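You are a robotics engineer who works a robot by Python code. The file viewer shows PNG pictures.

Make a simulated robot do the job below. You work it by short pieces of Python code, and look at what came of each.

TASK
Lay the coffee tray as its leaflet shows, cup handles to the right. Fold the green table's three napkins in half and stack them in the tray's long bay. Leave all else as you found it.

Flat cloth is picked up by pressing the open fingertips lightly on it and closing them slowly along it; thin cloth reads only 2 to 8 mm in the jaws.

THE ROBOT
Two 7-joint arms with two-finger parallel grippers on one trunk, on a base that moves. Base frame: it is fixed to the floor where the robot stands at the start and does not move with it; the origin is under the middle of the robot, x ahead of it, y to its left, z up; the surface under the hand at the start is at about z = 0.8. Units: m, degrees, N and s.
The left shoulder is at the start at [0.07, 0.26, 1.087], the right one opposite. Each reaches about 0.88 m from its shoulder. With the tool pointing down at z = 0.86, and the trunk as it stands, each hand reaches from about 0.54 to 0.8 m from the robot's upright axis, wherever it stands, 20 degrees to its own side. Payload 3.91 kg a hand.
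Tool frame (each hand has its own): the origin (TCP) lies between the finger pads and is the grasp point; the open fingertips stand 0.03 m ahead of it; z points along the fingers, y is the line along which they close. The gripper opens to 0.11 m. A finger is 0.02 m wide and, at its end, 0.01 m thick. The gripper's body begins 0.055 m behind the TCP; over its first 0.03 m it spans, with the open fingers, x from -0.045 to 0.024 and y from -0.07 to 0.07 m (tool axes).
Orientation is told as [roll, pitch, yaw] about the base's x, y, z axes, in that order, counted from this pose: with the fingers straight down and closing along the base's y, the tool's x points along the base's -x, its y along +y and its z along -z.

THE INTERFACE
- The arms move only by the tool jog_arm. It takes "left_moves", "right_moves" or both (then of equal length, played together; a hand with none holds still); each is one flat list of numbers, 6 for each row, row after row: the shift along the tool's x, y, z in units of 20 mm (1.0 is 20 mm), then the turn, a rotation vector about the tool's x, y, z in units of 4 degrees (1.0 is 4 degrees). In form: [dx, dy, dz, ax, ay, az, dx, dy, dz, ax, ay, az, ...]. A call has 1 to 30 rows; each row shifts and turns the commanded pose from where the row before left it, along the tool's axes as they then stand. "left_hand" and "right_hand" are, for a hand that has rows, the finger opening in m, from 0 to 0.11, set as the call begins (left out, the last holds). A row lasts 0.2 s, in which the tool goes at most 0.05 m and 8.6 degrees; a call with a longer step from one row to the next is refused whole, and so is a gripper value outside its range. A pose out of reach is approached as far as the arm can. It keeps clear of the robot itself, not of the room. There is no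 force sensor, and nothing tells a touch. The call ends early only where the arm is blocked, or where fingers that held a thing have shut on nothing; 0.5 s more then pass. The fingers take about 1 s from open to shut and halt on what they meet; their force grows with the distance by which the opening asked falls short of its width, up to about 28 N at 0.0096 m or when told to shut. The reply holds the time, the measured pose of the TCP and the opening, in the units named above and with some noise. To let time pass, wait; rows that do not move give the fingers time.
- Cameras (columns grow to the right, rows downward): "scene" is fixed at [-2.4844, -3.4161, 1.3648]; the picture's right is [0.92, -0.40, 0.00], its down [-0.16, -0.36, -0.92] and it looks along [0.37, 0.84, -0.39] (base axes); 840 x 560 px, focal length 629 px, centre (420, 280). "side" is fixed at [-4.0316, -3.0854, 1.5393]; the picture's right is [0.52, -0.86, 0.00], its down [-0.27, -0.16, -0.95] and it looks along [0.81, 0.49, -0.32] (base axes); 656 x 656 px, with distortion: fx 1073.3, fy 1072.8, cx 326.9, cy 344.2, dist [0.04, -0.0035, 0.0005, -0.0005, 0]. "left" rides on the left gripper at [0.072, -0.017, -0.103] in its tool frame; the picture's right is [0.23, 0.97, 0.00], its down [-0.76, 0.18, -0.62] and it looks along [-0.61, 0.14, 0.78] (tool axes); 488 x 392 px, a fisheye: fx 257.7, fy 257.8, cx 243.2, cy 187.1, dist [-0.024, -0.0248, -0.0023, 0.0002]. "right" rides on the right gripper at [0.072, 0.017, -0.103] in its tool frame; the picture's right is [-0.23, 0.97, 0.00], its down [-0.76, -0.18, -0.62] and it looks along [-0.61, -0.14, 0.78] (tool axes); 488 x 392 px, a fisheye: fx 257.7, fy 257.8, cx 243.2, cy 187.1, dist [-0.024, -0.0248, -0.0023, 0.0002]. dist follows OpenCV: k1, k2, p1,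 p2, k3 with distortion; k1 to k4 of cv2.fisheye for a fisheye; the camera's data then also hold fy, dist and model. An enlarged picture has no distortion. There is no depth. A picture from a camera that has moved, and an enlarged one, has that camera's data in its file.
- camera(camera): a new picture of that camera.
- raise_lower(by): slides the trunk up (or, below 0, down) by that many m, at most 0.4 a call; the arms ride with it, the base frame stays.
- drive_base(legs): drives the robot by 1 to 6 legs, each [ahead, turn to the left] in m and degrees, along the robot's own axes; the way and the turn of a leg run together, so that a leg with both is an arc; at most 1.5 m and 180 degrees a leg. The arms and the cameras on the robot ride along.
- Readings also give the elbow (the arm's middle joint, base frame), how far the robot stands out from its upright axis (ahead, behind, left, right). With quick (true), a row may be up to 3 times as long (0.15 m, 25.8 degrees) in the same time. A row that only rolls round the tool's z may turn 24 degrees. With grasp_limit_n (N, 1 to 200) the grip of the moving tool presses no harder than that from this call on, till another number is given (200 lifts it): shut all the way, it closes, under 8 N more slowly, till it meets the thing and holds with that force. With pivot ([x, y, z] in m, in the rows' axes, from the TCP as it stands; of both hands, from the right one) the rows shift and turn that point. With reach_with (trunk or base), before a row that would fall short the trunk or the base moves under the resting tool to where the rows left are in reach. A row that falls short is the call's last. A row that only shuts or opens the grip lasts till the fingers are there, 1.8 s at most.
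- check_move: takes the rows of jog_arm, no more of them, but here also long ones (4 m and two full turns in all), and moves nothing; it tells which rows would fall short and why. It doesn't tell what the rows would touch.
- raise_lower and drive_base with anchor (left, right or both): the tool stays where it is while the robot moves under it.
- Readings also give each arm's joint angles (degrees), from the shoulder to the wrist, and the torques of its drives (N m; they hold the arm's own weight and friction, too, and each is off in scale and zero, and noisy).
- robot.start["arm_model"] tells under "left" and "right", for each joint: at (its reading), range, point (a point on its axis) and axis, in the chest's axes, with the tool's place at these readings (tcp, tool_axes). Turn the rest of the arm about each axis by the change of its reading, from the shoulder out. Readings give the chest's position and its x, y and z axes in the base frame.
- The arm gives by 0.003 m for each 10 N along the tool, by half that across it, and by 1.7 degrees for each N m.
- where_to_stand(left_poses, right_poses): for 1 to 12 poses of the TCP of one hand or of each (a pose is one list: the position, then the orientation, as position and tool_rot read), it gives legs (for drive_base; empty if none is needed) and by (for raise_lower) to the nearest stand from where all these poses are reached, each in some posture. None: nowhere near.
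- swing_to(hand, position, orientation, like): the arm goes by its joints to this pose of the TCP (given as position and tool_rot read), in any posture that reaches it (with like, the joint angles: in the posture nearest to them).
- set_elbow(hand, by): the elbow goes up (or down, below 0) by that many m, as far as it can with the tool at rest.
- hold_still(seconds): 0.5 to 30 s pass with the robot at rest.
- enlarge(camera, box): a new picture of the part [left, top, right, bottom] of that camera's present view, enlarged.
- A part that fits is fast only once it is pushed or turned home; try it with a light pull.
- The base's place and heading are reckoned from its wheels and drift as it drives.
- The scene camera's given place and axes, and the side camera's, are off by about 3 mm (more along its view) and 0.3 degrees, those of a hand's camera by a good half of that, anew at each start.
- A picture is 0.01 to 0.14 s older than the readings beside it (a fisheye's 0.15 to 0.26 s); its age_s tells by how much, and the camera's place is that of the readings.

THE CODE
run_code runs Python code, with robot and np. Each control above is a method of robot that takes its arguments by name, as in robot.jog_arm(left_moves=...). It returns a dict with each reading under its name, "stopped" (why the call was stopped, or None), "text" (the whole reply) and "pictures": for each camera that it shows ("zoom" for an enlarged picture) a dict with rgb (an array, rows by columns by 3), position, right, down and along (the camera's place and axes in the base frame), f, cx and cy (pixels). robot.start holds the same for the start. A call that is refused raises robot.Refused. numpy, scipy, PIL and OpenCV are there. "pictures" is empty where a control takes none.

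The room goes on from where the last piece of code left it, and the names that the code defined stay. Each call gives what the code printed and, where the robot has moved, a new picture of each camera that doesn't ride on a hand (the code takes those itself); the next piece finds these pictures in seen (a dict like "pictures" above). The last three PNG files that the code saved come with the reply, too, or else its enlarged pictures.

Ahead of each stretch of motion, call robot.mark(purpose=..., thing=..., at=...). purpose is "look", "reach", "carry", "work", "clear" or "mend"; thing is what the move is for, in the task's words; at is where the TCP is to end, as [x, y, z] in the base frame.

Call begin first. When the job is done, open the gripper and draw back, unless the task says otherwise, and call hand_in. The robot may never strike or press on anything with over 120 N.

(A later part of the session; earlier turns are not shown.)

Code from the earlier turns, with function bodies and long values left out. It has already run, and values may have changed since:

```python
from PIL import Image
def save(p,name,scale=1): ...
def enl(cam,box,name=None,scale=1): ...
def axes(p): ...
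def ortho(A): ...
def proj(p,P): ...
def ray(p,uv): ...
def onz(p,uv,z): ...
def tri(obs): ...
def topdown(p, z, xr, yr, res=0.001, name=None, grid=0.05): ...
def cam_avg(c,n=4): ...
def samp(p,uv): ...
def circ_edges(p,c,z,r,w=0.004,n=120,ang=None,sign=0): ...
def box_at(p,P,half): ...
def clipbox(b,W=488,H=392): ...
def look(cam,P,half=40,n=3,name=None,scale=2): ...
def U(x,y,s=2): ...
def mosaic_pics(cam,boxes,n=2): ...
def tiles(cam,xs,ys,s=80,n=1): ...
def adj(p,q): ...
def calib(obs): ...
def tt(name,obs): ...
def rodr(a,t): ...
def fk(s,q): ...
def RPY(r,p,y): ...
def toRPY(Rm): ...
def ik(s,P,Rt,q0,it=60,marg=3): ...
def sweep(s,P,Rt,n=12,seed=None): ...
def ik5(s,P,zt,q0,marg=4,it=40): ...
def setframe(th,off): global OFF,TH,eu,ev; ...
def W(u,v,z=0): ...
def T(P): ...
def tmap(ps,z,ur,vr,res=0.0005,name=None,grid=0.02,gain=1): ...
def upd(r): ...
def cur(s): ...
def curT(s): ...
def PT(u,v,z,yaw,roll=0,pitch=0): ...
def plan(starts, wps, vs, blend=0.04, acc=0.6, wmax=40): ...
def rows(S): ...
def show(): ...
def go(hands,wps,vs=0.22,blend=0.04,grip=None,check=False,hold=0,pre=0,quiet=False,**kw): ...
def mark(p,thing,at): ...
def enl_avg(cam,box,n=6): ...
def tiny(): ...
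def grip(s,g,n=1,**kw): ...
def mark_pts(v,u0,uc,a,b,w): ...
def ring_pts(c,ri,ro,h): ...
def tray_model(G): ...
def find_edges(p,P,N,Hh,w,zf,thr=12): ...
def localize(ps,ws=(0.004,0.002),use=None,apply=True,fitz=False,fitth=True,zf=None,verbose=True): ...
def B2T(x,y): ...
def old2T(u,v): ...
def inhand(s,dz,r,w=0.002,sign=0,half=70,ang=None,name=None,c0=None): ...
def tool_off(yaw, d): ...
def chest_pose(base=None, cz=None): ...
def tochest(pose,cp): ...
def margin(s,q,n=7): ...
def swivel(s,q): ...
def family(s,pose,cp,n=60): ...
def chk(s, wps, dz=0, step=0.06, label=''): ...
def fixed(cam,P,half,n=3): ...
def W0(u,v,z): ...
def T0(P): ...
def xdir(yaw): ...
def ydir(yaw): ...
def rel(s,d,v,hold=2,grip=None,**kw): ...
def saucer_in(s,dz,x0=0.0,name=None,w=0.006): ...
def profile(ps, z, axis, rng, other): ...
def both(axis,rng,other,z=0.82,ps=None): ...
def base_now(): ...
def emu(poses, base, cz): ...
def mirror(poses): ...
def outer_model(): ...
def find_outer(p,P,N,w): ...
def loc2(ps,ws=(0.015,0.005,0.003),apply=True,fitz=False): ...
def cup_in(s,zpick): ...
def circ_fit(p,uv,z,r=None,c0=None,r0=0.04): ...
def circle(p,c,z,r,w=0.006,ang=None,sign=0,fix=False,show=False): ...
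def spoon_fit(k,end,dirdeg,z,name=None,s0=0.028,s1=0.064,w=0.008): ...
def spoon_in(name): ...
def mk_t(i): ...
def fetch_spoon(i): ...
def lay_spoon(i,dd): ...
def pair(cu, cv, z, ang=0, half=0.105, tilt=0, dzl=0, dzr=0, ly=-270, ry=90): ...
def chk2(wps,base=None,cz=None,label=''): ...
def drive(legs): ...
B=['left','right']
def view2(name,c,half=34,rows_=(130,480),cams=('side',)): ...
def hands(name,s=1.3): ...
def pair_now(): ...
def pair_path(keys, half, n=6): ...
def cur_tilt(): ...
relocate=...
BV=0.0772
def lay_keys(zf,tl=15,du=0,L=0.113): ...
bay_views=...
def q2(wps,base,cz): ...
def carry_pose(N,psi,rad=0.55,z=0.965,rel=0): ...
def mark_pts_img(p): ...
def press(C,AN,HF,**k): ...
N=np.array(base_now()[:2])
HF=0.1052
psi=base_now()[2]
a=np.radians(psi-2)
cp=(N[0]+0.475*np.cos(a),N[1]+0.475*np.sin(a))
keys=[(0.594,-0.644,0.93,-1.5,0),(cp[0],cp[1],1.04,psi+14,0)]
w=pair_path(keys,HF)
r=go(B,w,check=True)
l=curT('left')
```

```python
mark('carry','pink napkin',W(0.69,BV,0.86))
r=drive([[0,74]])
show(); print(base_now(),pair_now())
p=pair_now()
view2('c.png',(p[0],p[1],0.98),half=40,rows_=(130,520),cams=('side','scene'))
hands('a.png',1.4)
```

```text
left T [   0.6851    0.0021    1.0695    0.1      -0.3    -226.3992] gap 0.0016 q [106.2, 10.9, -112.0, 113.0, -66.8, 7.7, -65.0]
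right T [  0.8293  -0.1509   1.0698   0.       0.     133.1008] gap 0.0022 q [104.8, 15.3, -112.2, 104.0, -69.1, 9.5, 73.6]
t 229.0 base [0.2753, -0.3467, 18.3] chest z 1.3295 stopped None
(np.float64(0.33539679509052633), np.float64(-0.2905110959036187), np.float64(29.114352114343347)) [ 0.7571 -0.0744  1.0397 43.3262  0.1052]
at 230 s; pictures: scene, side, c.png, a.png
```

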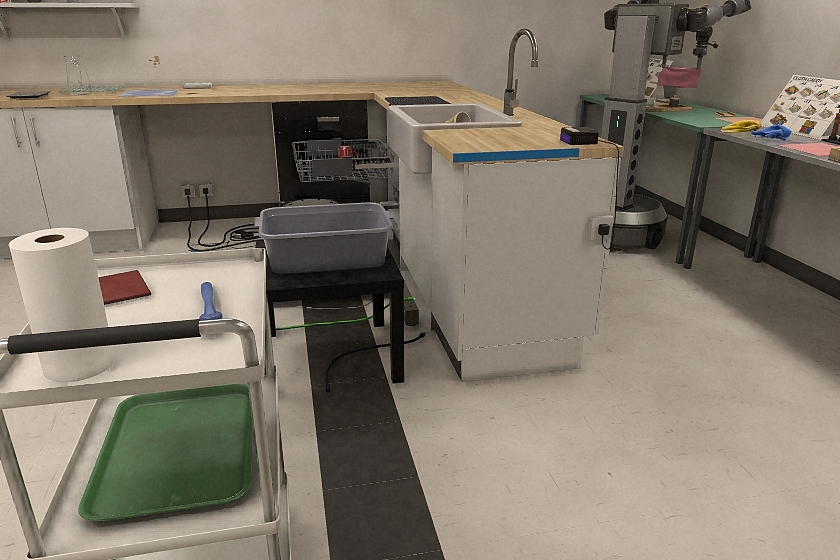

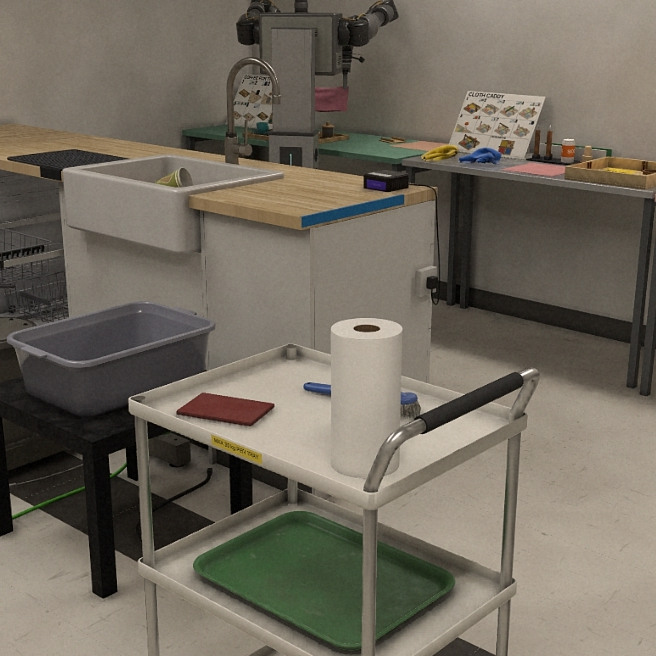

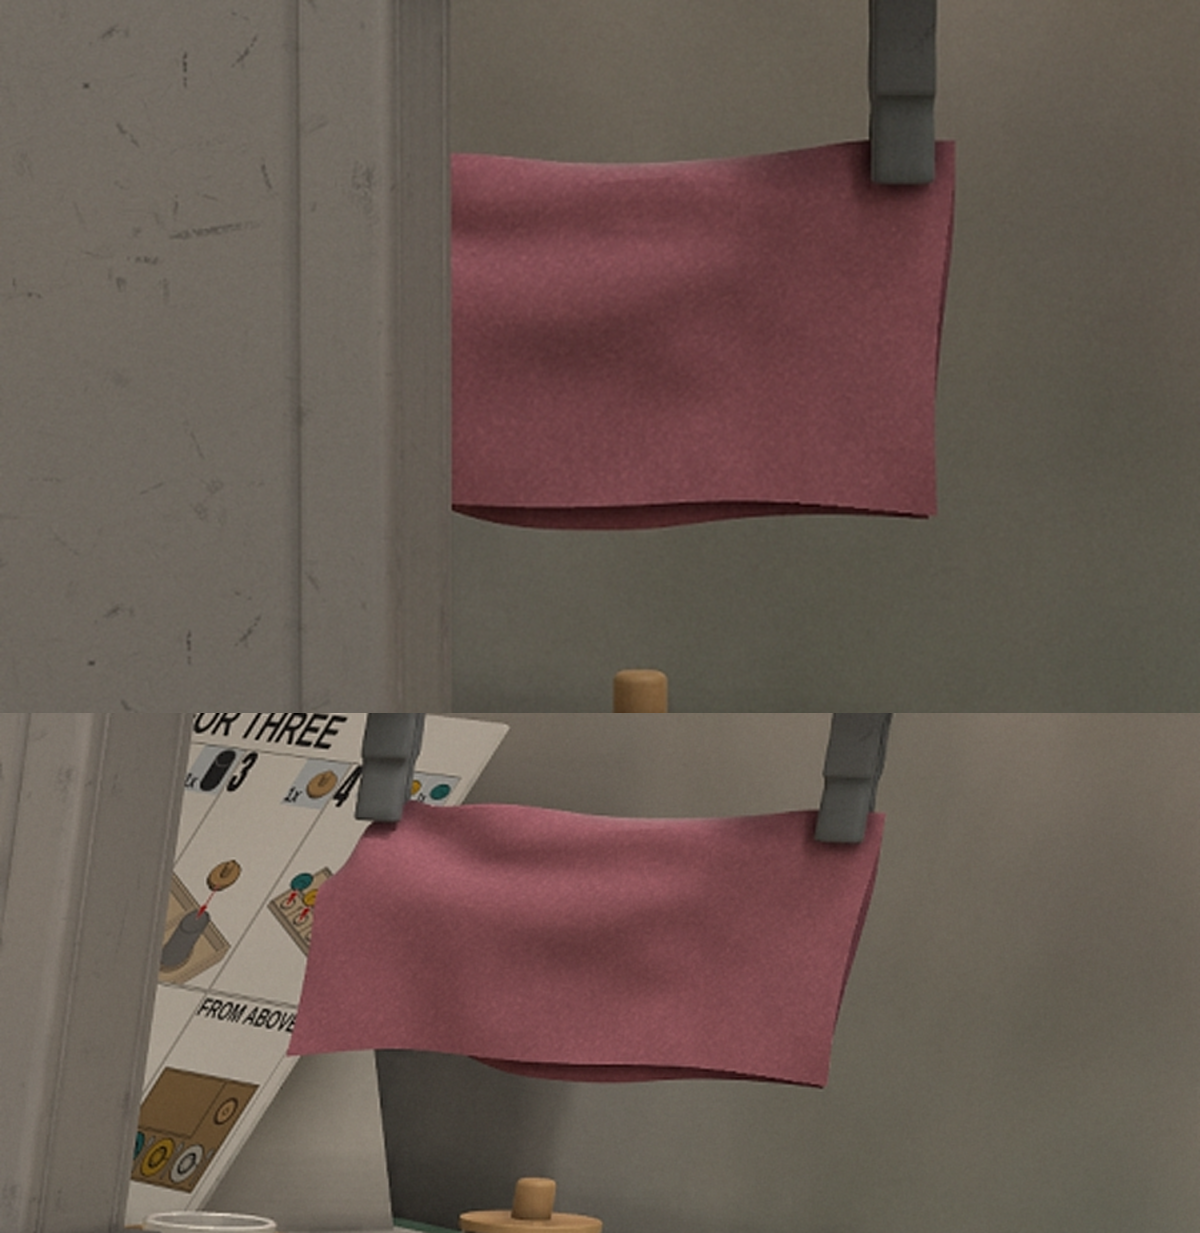

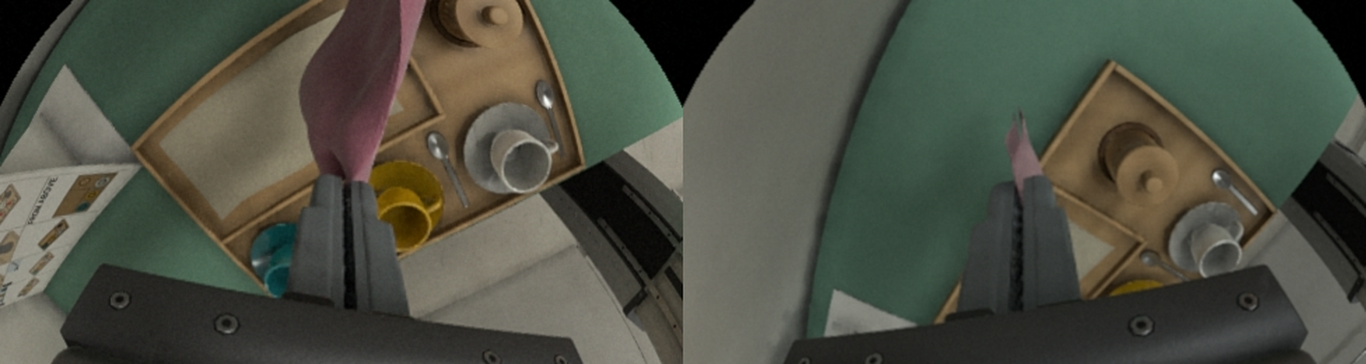

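```python
HF=0.1058
w=pair_path([(0.66,BV-0.01,1.01,6,0),(0.635,BV,0.975,0,0),(0.630,BV,0.955,0,0)],HF)
r=go(B,w,check=True)
if 'every row' in r['text']:
    go(B,w,vs=[0.13]*(len(w)-2)+[0.09,0.06],blend=0.02,hold=3)
    vl,vr=relocate(apply=False)
    hands('a.png',1.4)
    view2('c.png',(0.66,BV,0.89),half=40,rows_=(130,520),cams=('side','scene'))
```

```text
9 rows: every row is in reach
left T [   0.6306    0.1837    0.9845    0.1       0.1    -270.1992] gap 0.0016 q [100.9, 33.6, -126.0, 108.0, -58.9, 0.0, -137.8]
right T [ 0.63   -0.0284  0.9844 -0.2    -0.2    89.9008] gap 0.0022 q [92.5, -15.5, -109.6, 94.7, -69.6, 0.4, 139.1]
t 234.0 base [0.2753, -0.3467, 18.3] chest z 1.3276 stopped None
loc2: shift [0.0087 0.0012] dth -0.80 dz 0.0000 n_u 41 n_v 39 med 0.00016
loc2: shift [0.0072 0.0009] dth -0.92 dz 0.0000 n_u 74 n_v 20 med 0.00017
loc2: shift [0.0072 0.0012] dth -0.89 dz 0.0000 n_u 108 n_v 55 med 0.00020
at 234 s; pictures: scene, side, a.png, c.png
```

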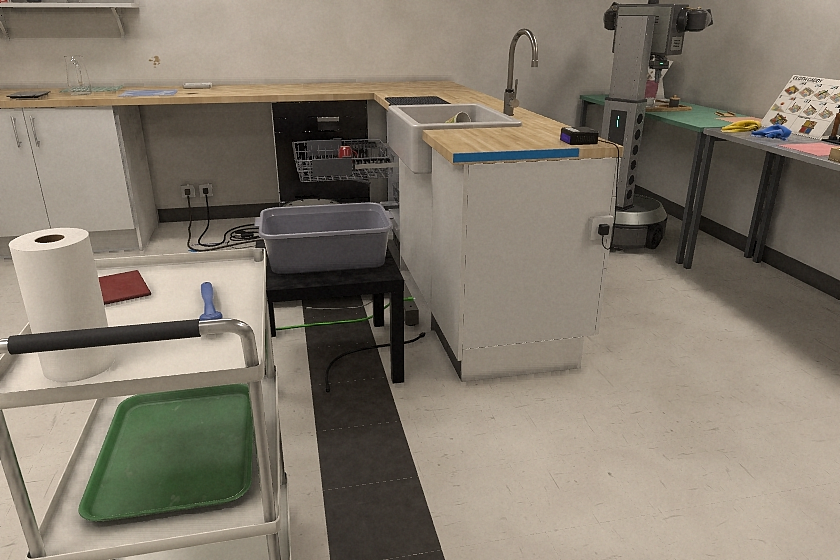

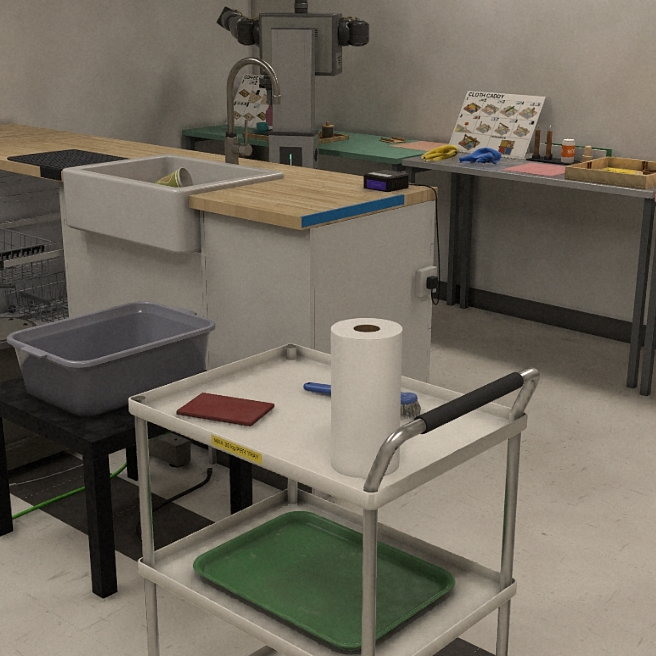

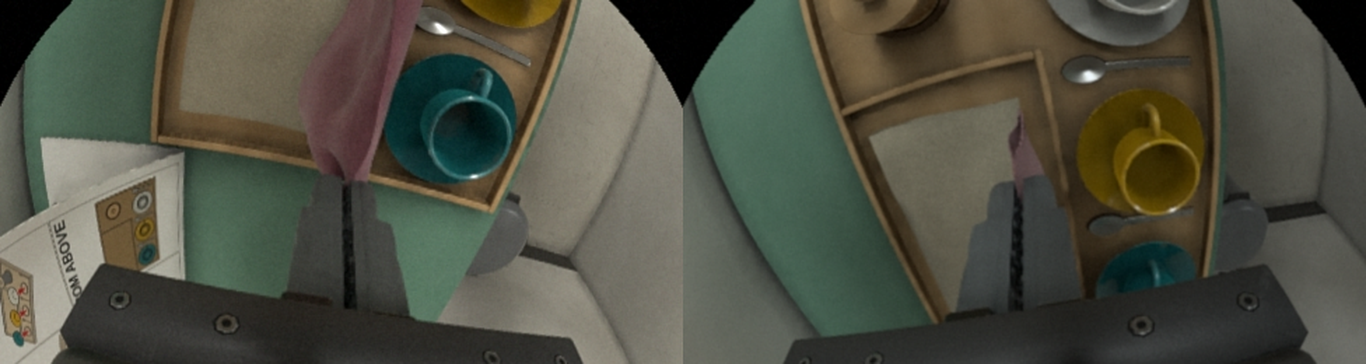

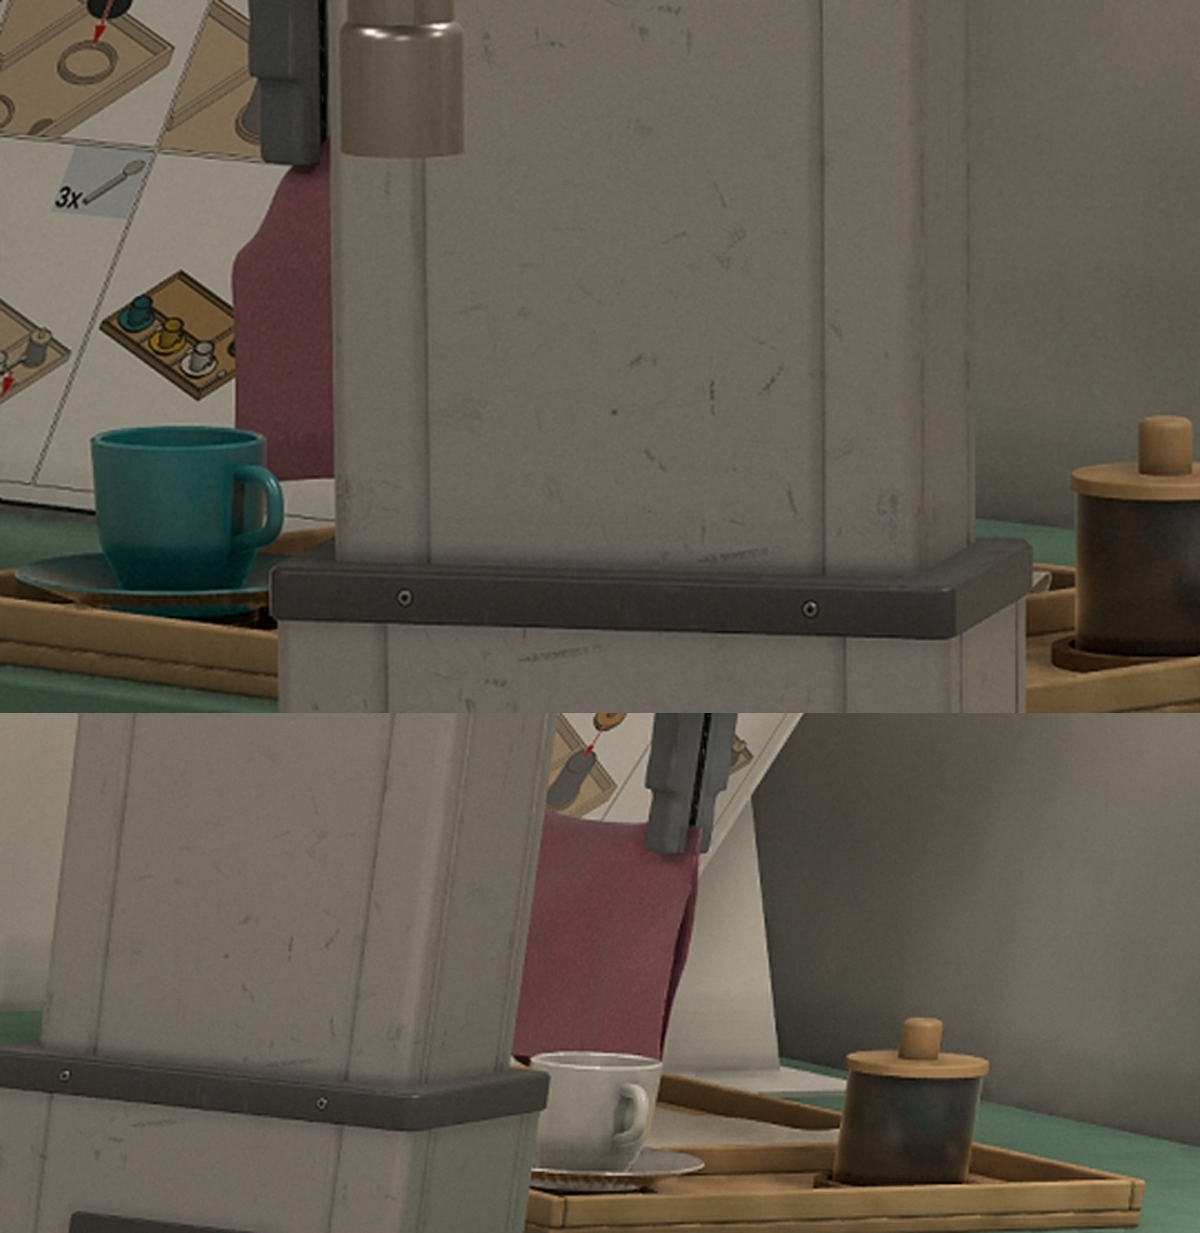

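```python
loc2(vl+vr,apply=True); print(pair_now(),base_now())
vl=[look('left',W(u,v,0.842),60,n=1) for u,v in[(0.63,0.19),(0.63,0.11),(0.63,0.03)]]; vr=[look('right',W(u,v,0.842),60,n=1) for u,v in[(0.63,-0.04),(0.63,0.03)]]
tmap(vl+[cam_avg('left',1)],0.842,(0.56,0.72),(-0.08,0.24),res=0.0003,name='a.png',grid=0.01)
tmap(vr+[cam_avg('right',1)],0.842,(0.56,0.72),(-0.08,0.24),res=0.0003,name='b.png',grid=0.01)
a=np.array(Image.open('a.png')); b=np.array(Image.open('b.png')); Image.fromarray(np.vstack([a,b])).save('a.png')
bay_views('c.png','b.png')
```

```text
loc2: shift [0.0072 0.0012] dth -0.89 dz 0.0000 n_u 108 n_v 55 med 0.00020
[0.6219 0.0765 0.9545 0.7826 0.106 ] (np.float64(0.33229385929982885), np.float64(-0.29542282339087234), np.float64(29.96511594596584))
at 234 s; pictures: a.png, b.png, c.png
```

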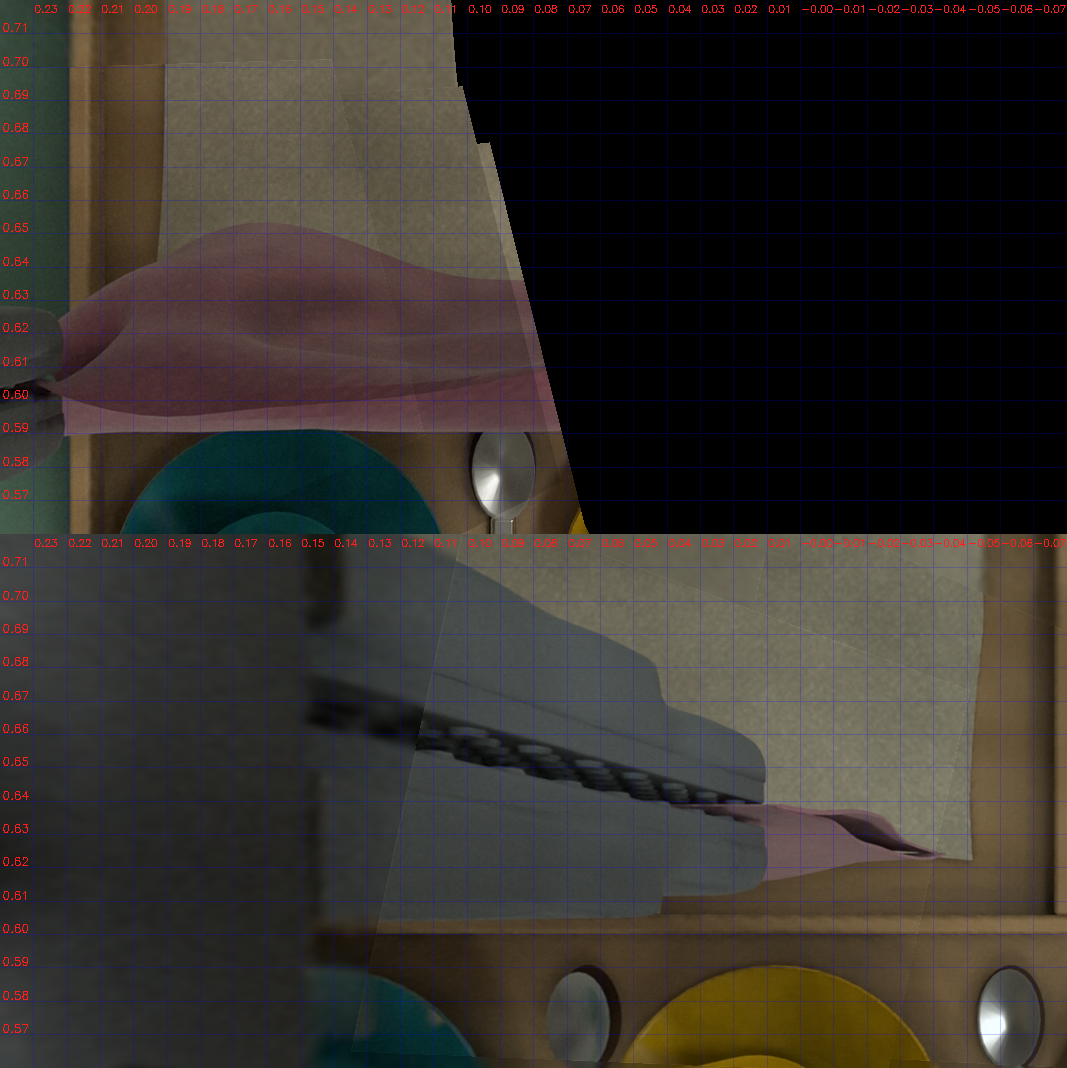

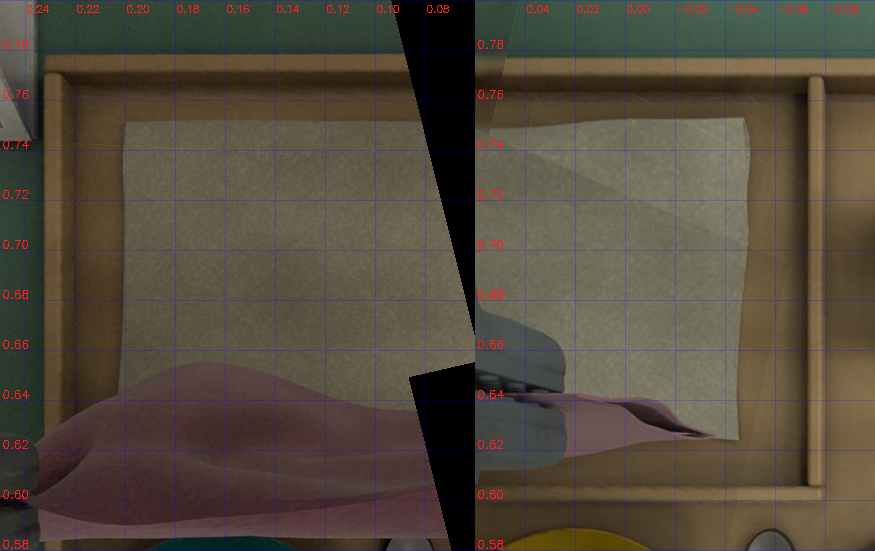

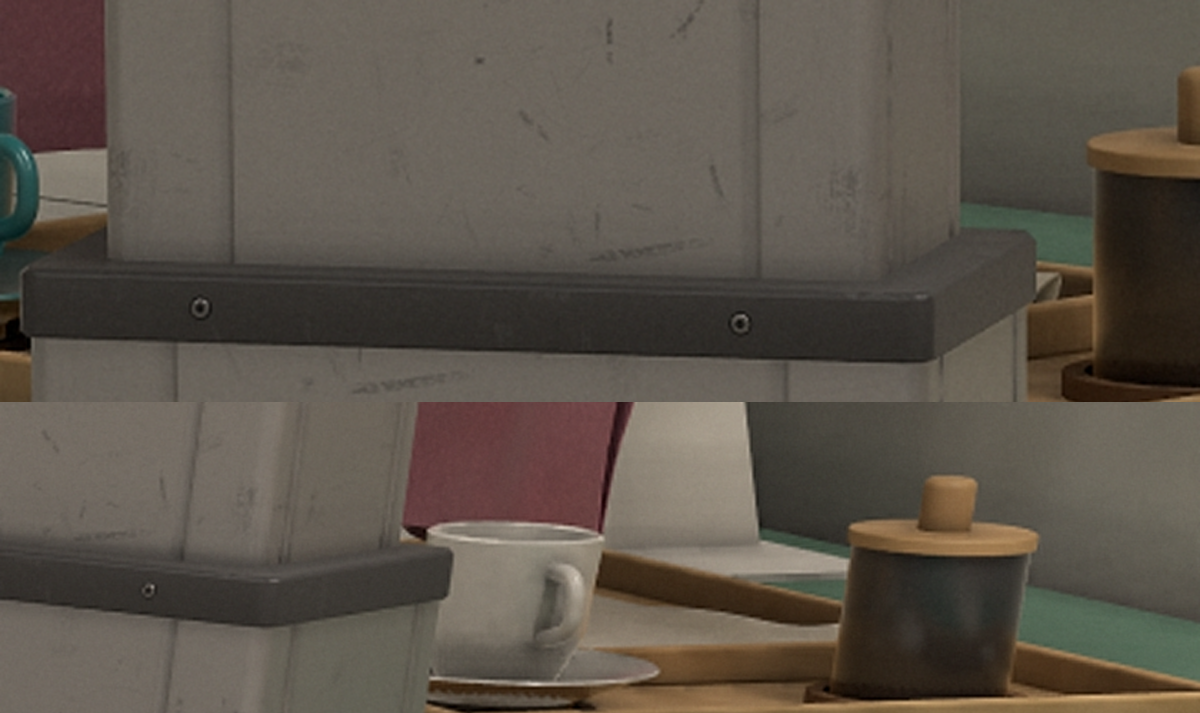

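```python
def lay_rev(zf,tl=-12,L=0.113,bv=BV,ue=0.643):
    h=zf+L
    return [(0.765,bv,h+0.026,0,0),(0.773,bv,h+0.016,0,0),(0.772,bv,h+0.002,0,0),(0.740,bv,h-0.014,0,-2),(ue+0.011,bv,zf+0.021,0,tl*0.9),(ue,bv,zf+0.009,0,tl)]
kk=lay_rev(0.8125,bv=BV-0.002)
w=pair_path(kk,HF)
r=go(B,w,vs=[0.1,0.06,0.04,0.05,0.07,0.04],blend=[0.008,0.005,0.006,0.015,0.005,0],check=True)
print(np.round(T(w[-1][:3]),4),w[-1][3:6],np.round(T(w[-1][6:9]),4),w[-1][9:])
print(RPY(*w[-1][3:6])[:,2])
```

```text
25 rows: every row is in reach
[0.6368 0.181  0.8508] [ -12.       0.    -281.695] [ 0.6368 -0.0306  0.8508] [-12.      0.     78.305]
[ 0.2036 -0.0421 -0.9781]
at 234 s; pictures: scene, side
```

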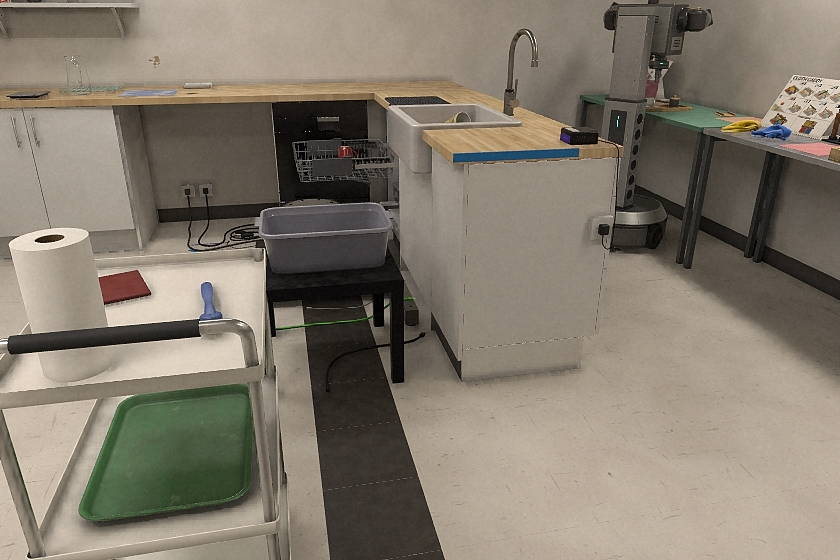

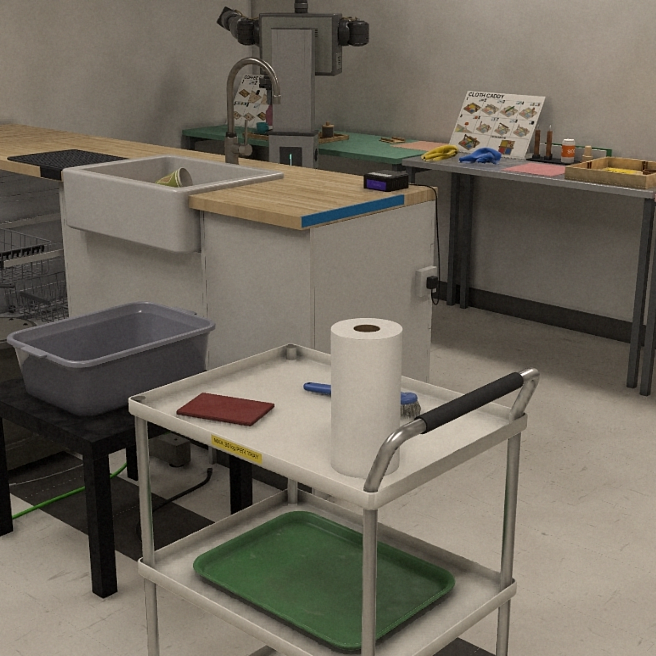

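```python
mark('work','pink napkin',w[-1][:3]/2+w[-1][6:9]/2)
w=pair_path(kk[:2],HF)
go(B,w,vs=[0.11,0.05],blend=0.008,hold=2,quiet=True)
hands('a.png',1.4)
w=pair_path(kk[2:-1]+[(0.650,BV-0.002,0.8125+0.017,0,-11.5)],HF)
go(B,w,vs=[0.035,0.05,0.065,0.04],blend=[0.006,0.015,0.003,0],hold=2)
hands('b.png',1.4)
a=np.array(Image.open('a.png')); b=np.array(Image.open('b.png')); Image.fromarray(np.vstack([a,b])).save('a.png')
bay_views('c.png','b.png',z=0.815)
```

```text
left T [   0.6437    0.1822    0.8594  -11.4      -0.1    -270.205 ] gap 0.0016 q [83.7, 33.5, -128.0, 97.4, -39.3, -16.1, -150.4]
right T [  0.643   -0.0301   0.8591 -11.2      0.      89.895 ] gap 0.0022 q [76.7, -21.3, -121.6, 78.4, -69.2, -15.3, 132.9]
t 240.7 base [0.2753, -0.3467, 18.3] chest z 1.3304 stopped None
at 241 s; pictures: scene, side, a.png, b.png, c.png
```

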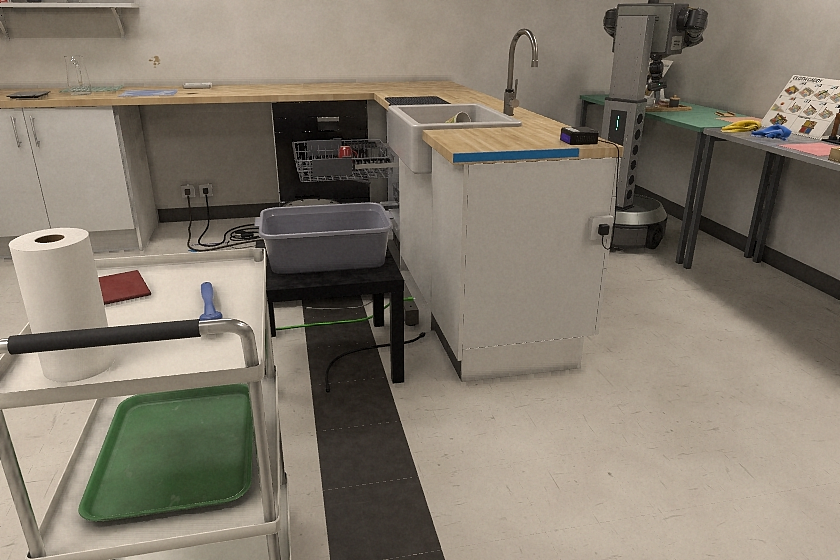

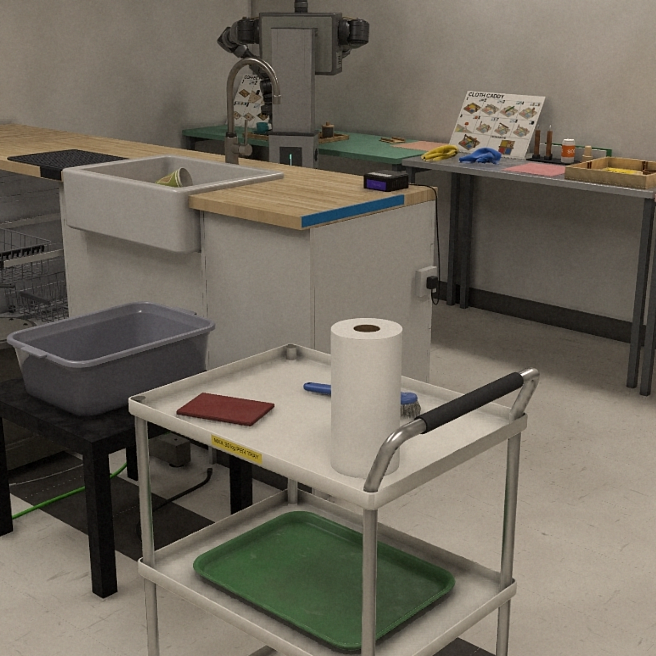

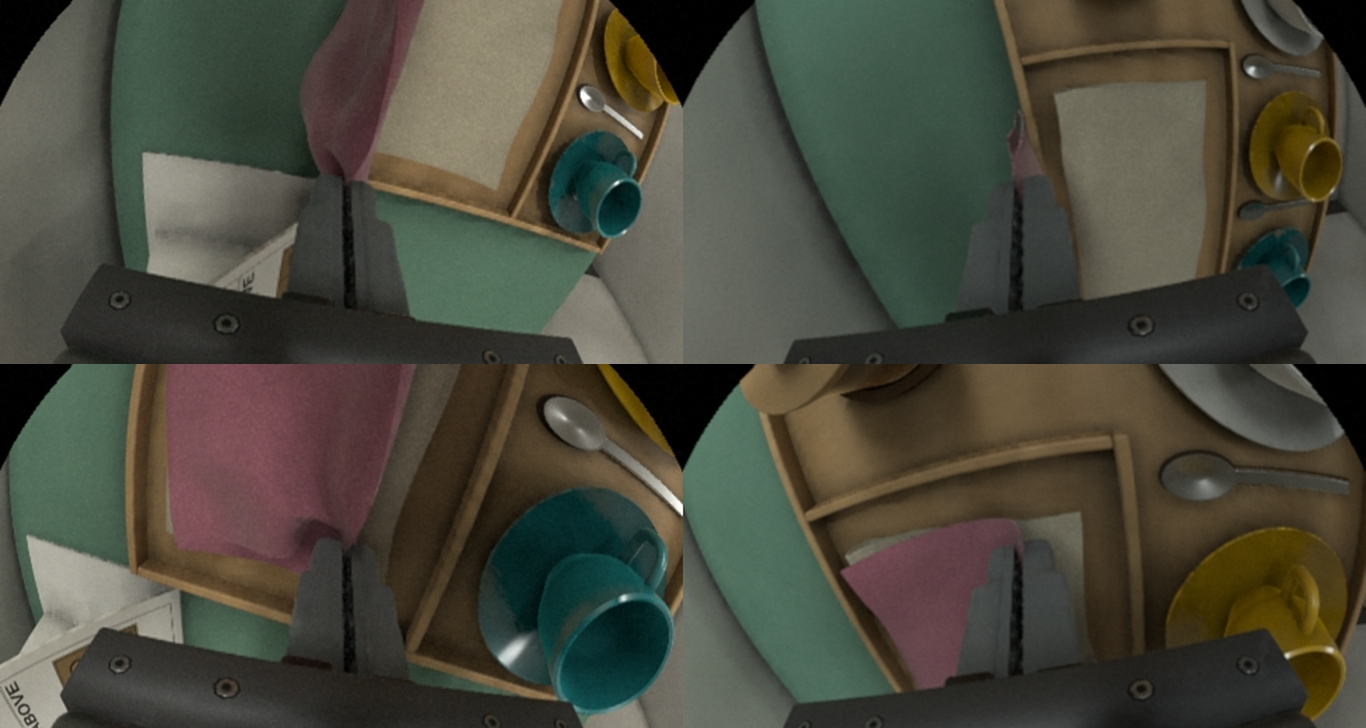

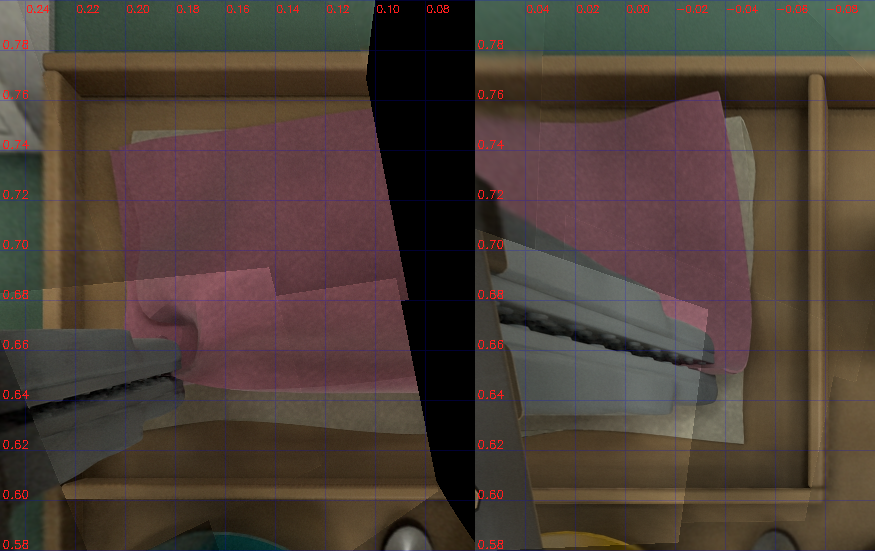

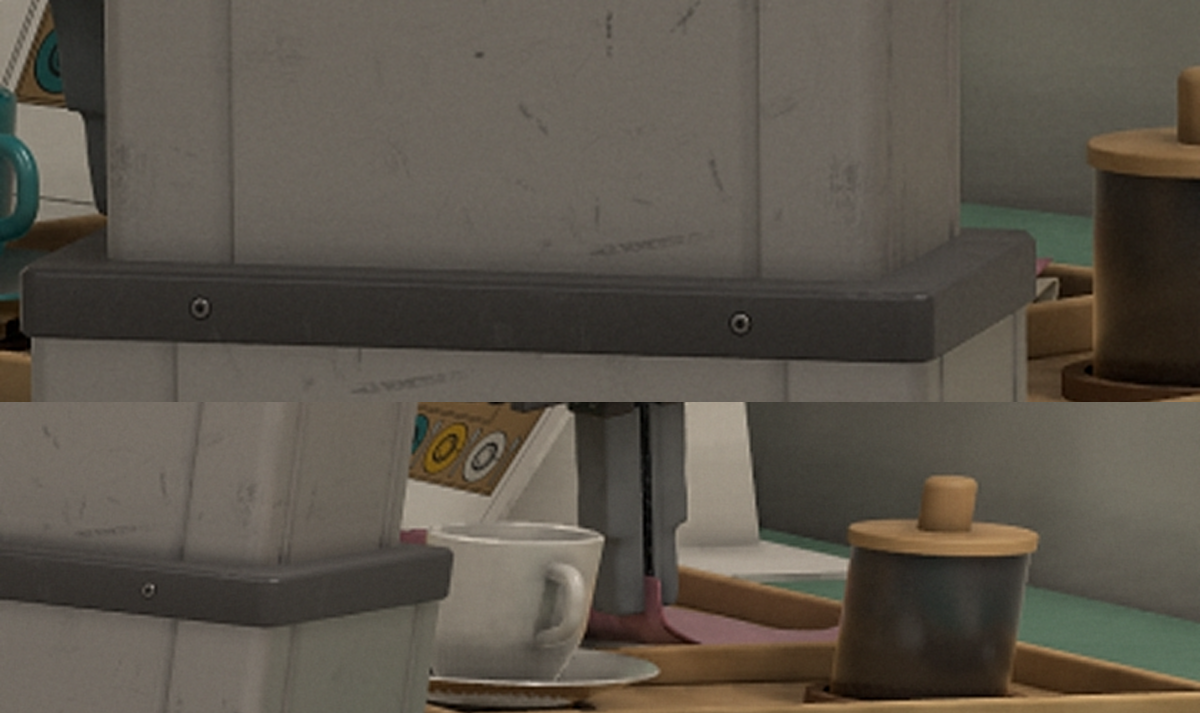

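```python
z=look('left',W(0.68,0.18,0.82),70,n=3,name='a.png',scale=2)
z=look('right',W(0.70,-0.04,0.82),70,n=3,name='b.png',scale=2)
```

```text
at 241 s; pictures: a.png, b.png
```

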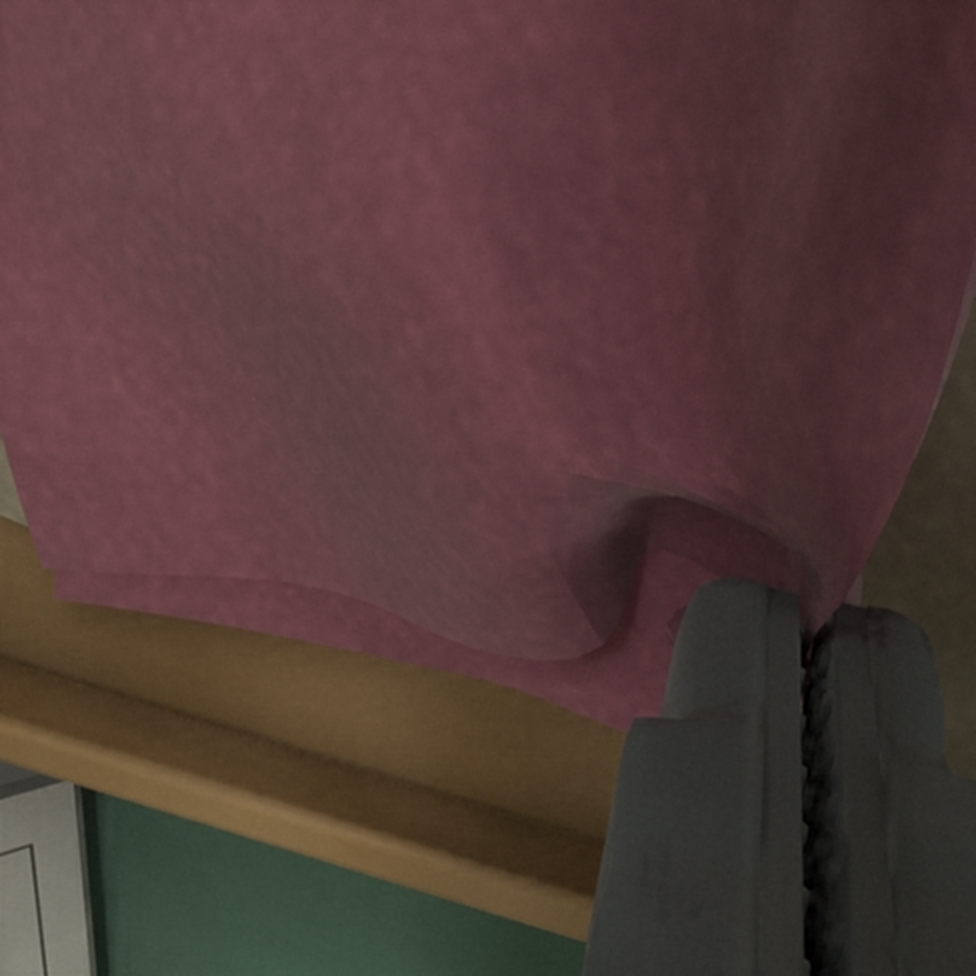

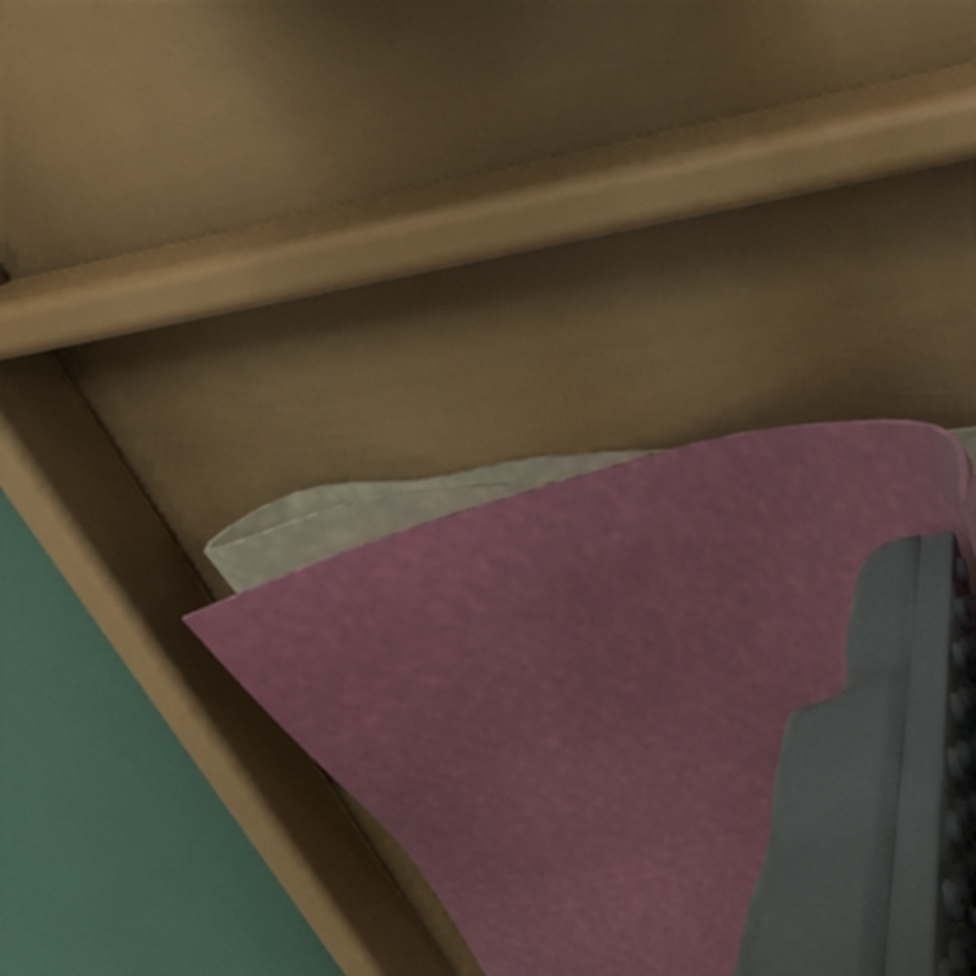

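```python
bv=BV-0.002+0.006
w=[pair(0.641,bv,0.8225,0,HF+0.006,-12)]
go(B,w,vs=0.025,hold=2)
z=look('left',W(0.68,0.18,0.82),70,n=2,name='a.png',scale=1.3)
bay_views('c.png','b.png',z=0.815)
```

```text
left T [   0.6346    0.1903    0.8518  -11.9       0.4    -270.405 ] gap 0.0016 q [82.9, 35.3, -128.5, 97.2, -37.2, -16.0, -152.9]
right T [  0.635   -0.0284   0.8523 -12.1     -0.3     89.895 ] gap 0.0022 q [74.0, -21.8, -119.9, 76.7, -71.6, -18.5, 132.3]
t 242.0 base [0.2753, -0.3467, 18.3] chest z 1.3298 stopped None
at 242 s; pictures: scene, side, a.png, b.png, c.png
```

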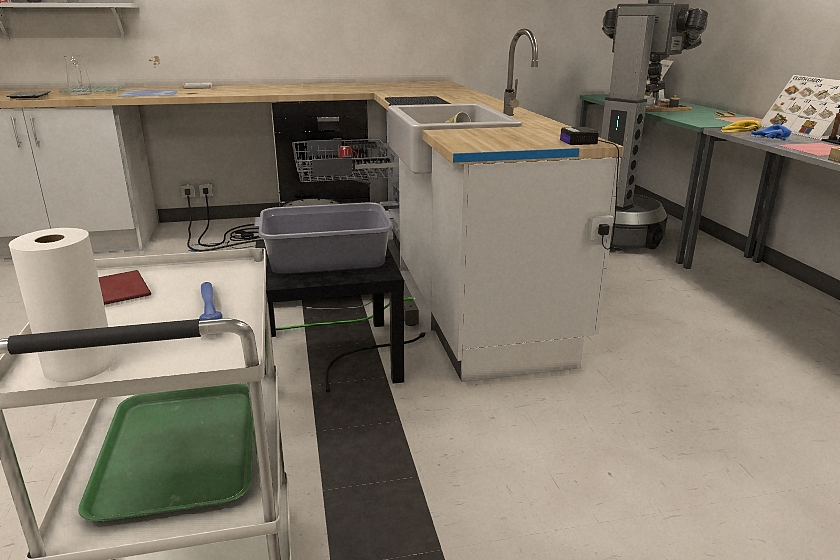

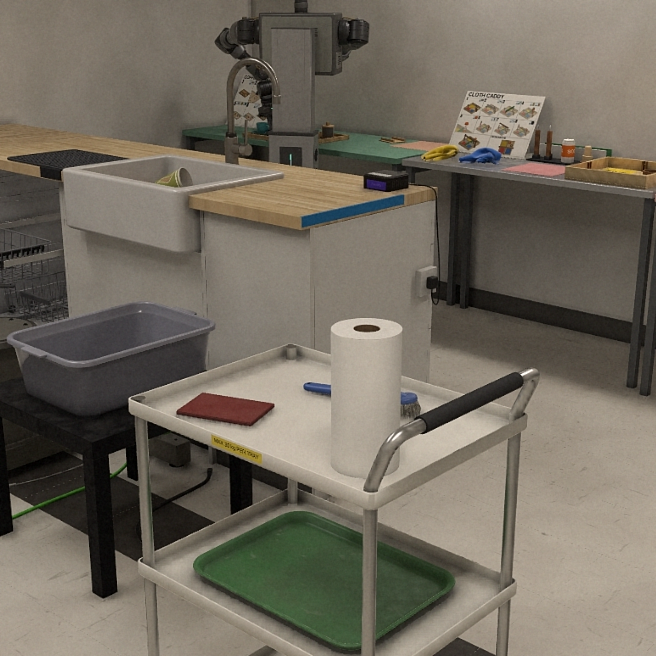

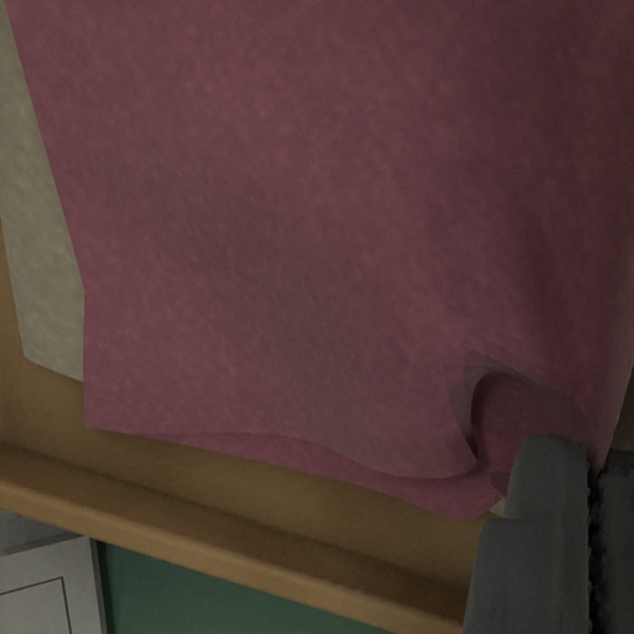

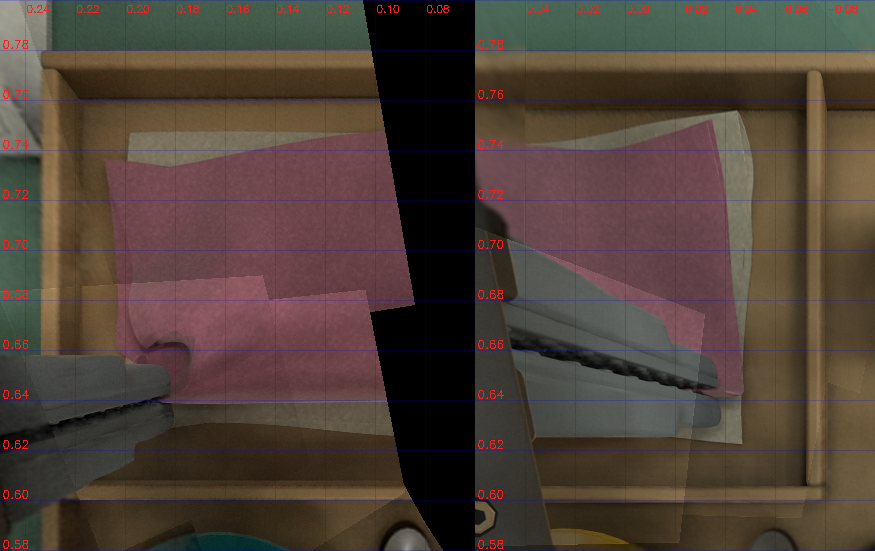

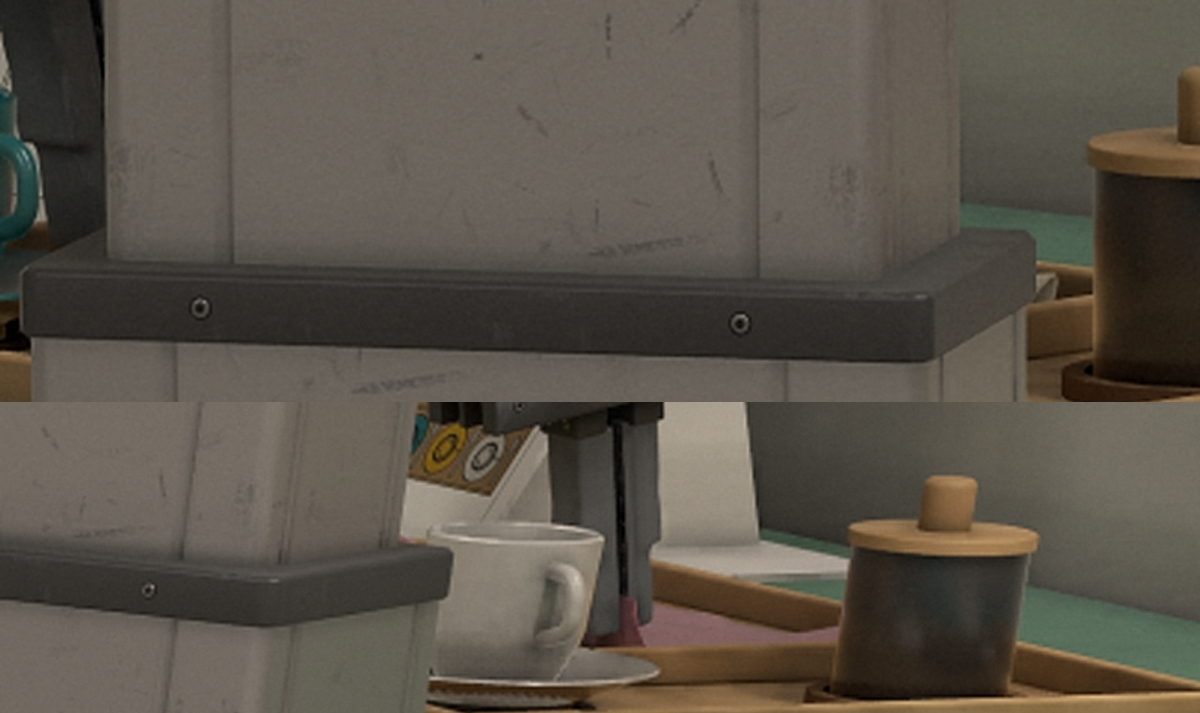

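```python
mark('clear','pink napkin',W(0.65,BV,0.95))
go(B,[pair(0.641,0.0805,0.8225,0,0.1072,-12)],vs=0.02,quiet=True)
grip(B,0.022,n=2)
show()
z=look('left',W(0.68,0.18,0.82),70,n=2,name='a.png',scale=1.3)
bay_views('c.png','b.png',z=0.815)
```

```text
gap [0.0218, 0.0221] t 243.9 None
left T [   0.6353    0.19      0.8514  -12.1      -0.5    -269.505 ] gap 0.0218 q [82.8, 35.0, -128.5, 97.6, -37.6, -17.5, -151.7]
right T [  0.6351  -0.0287   0.8512 -12.1      0.1     89.895 ] gap 0.0221 q [73.9, -21.9, -120.0, 76.3, -71.7, -18.1, 132.0]
t 243.9 base [0.2753, -0.3467, 18.3] chest z 1.3297 stopped None
at 244 s; pictures: scene, side, a.png, b.png, c.png
```

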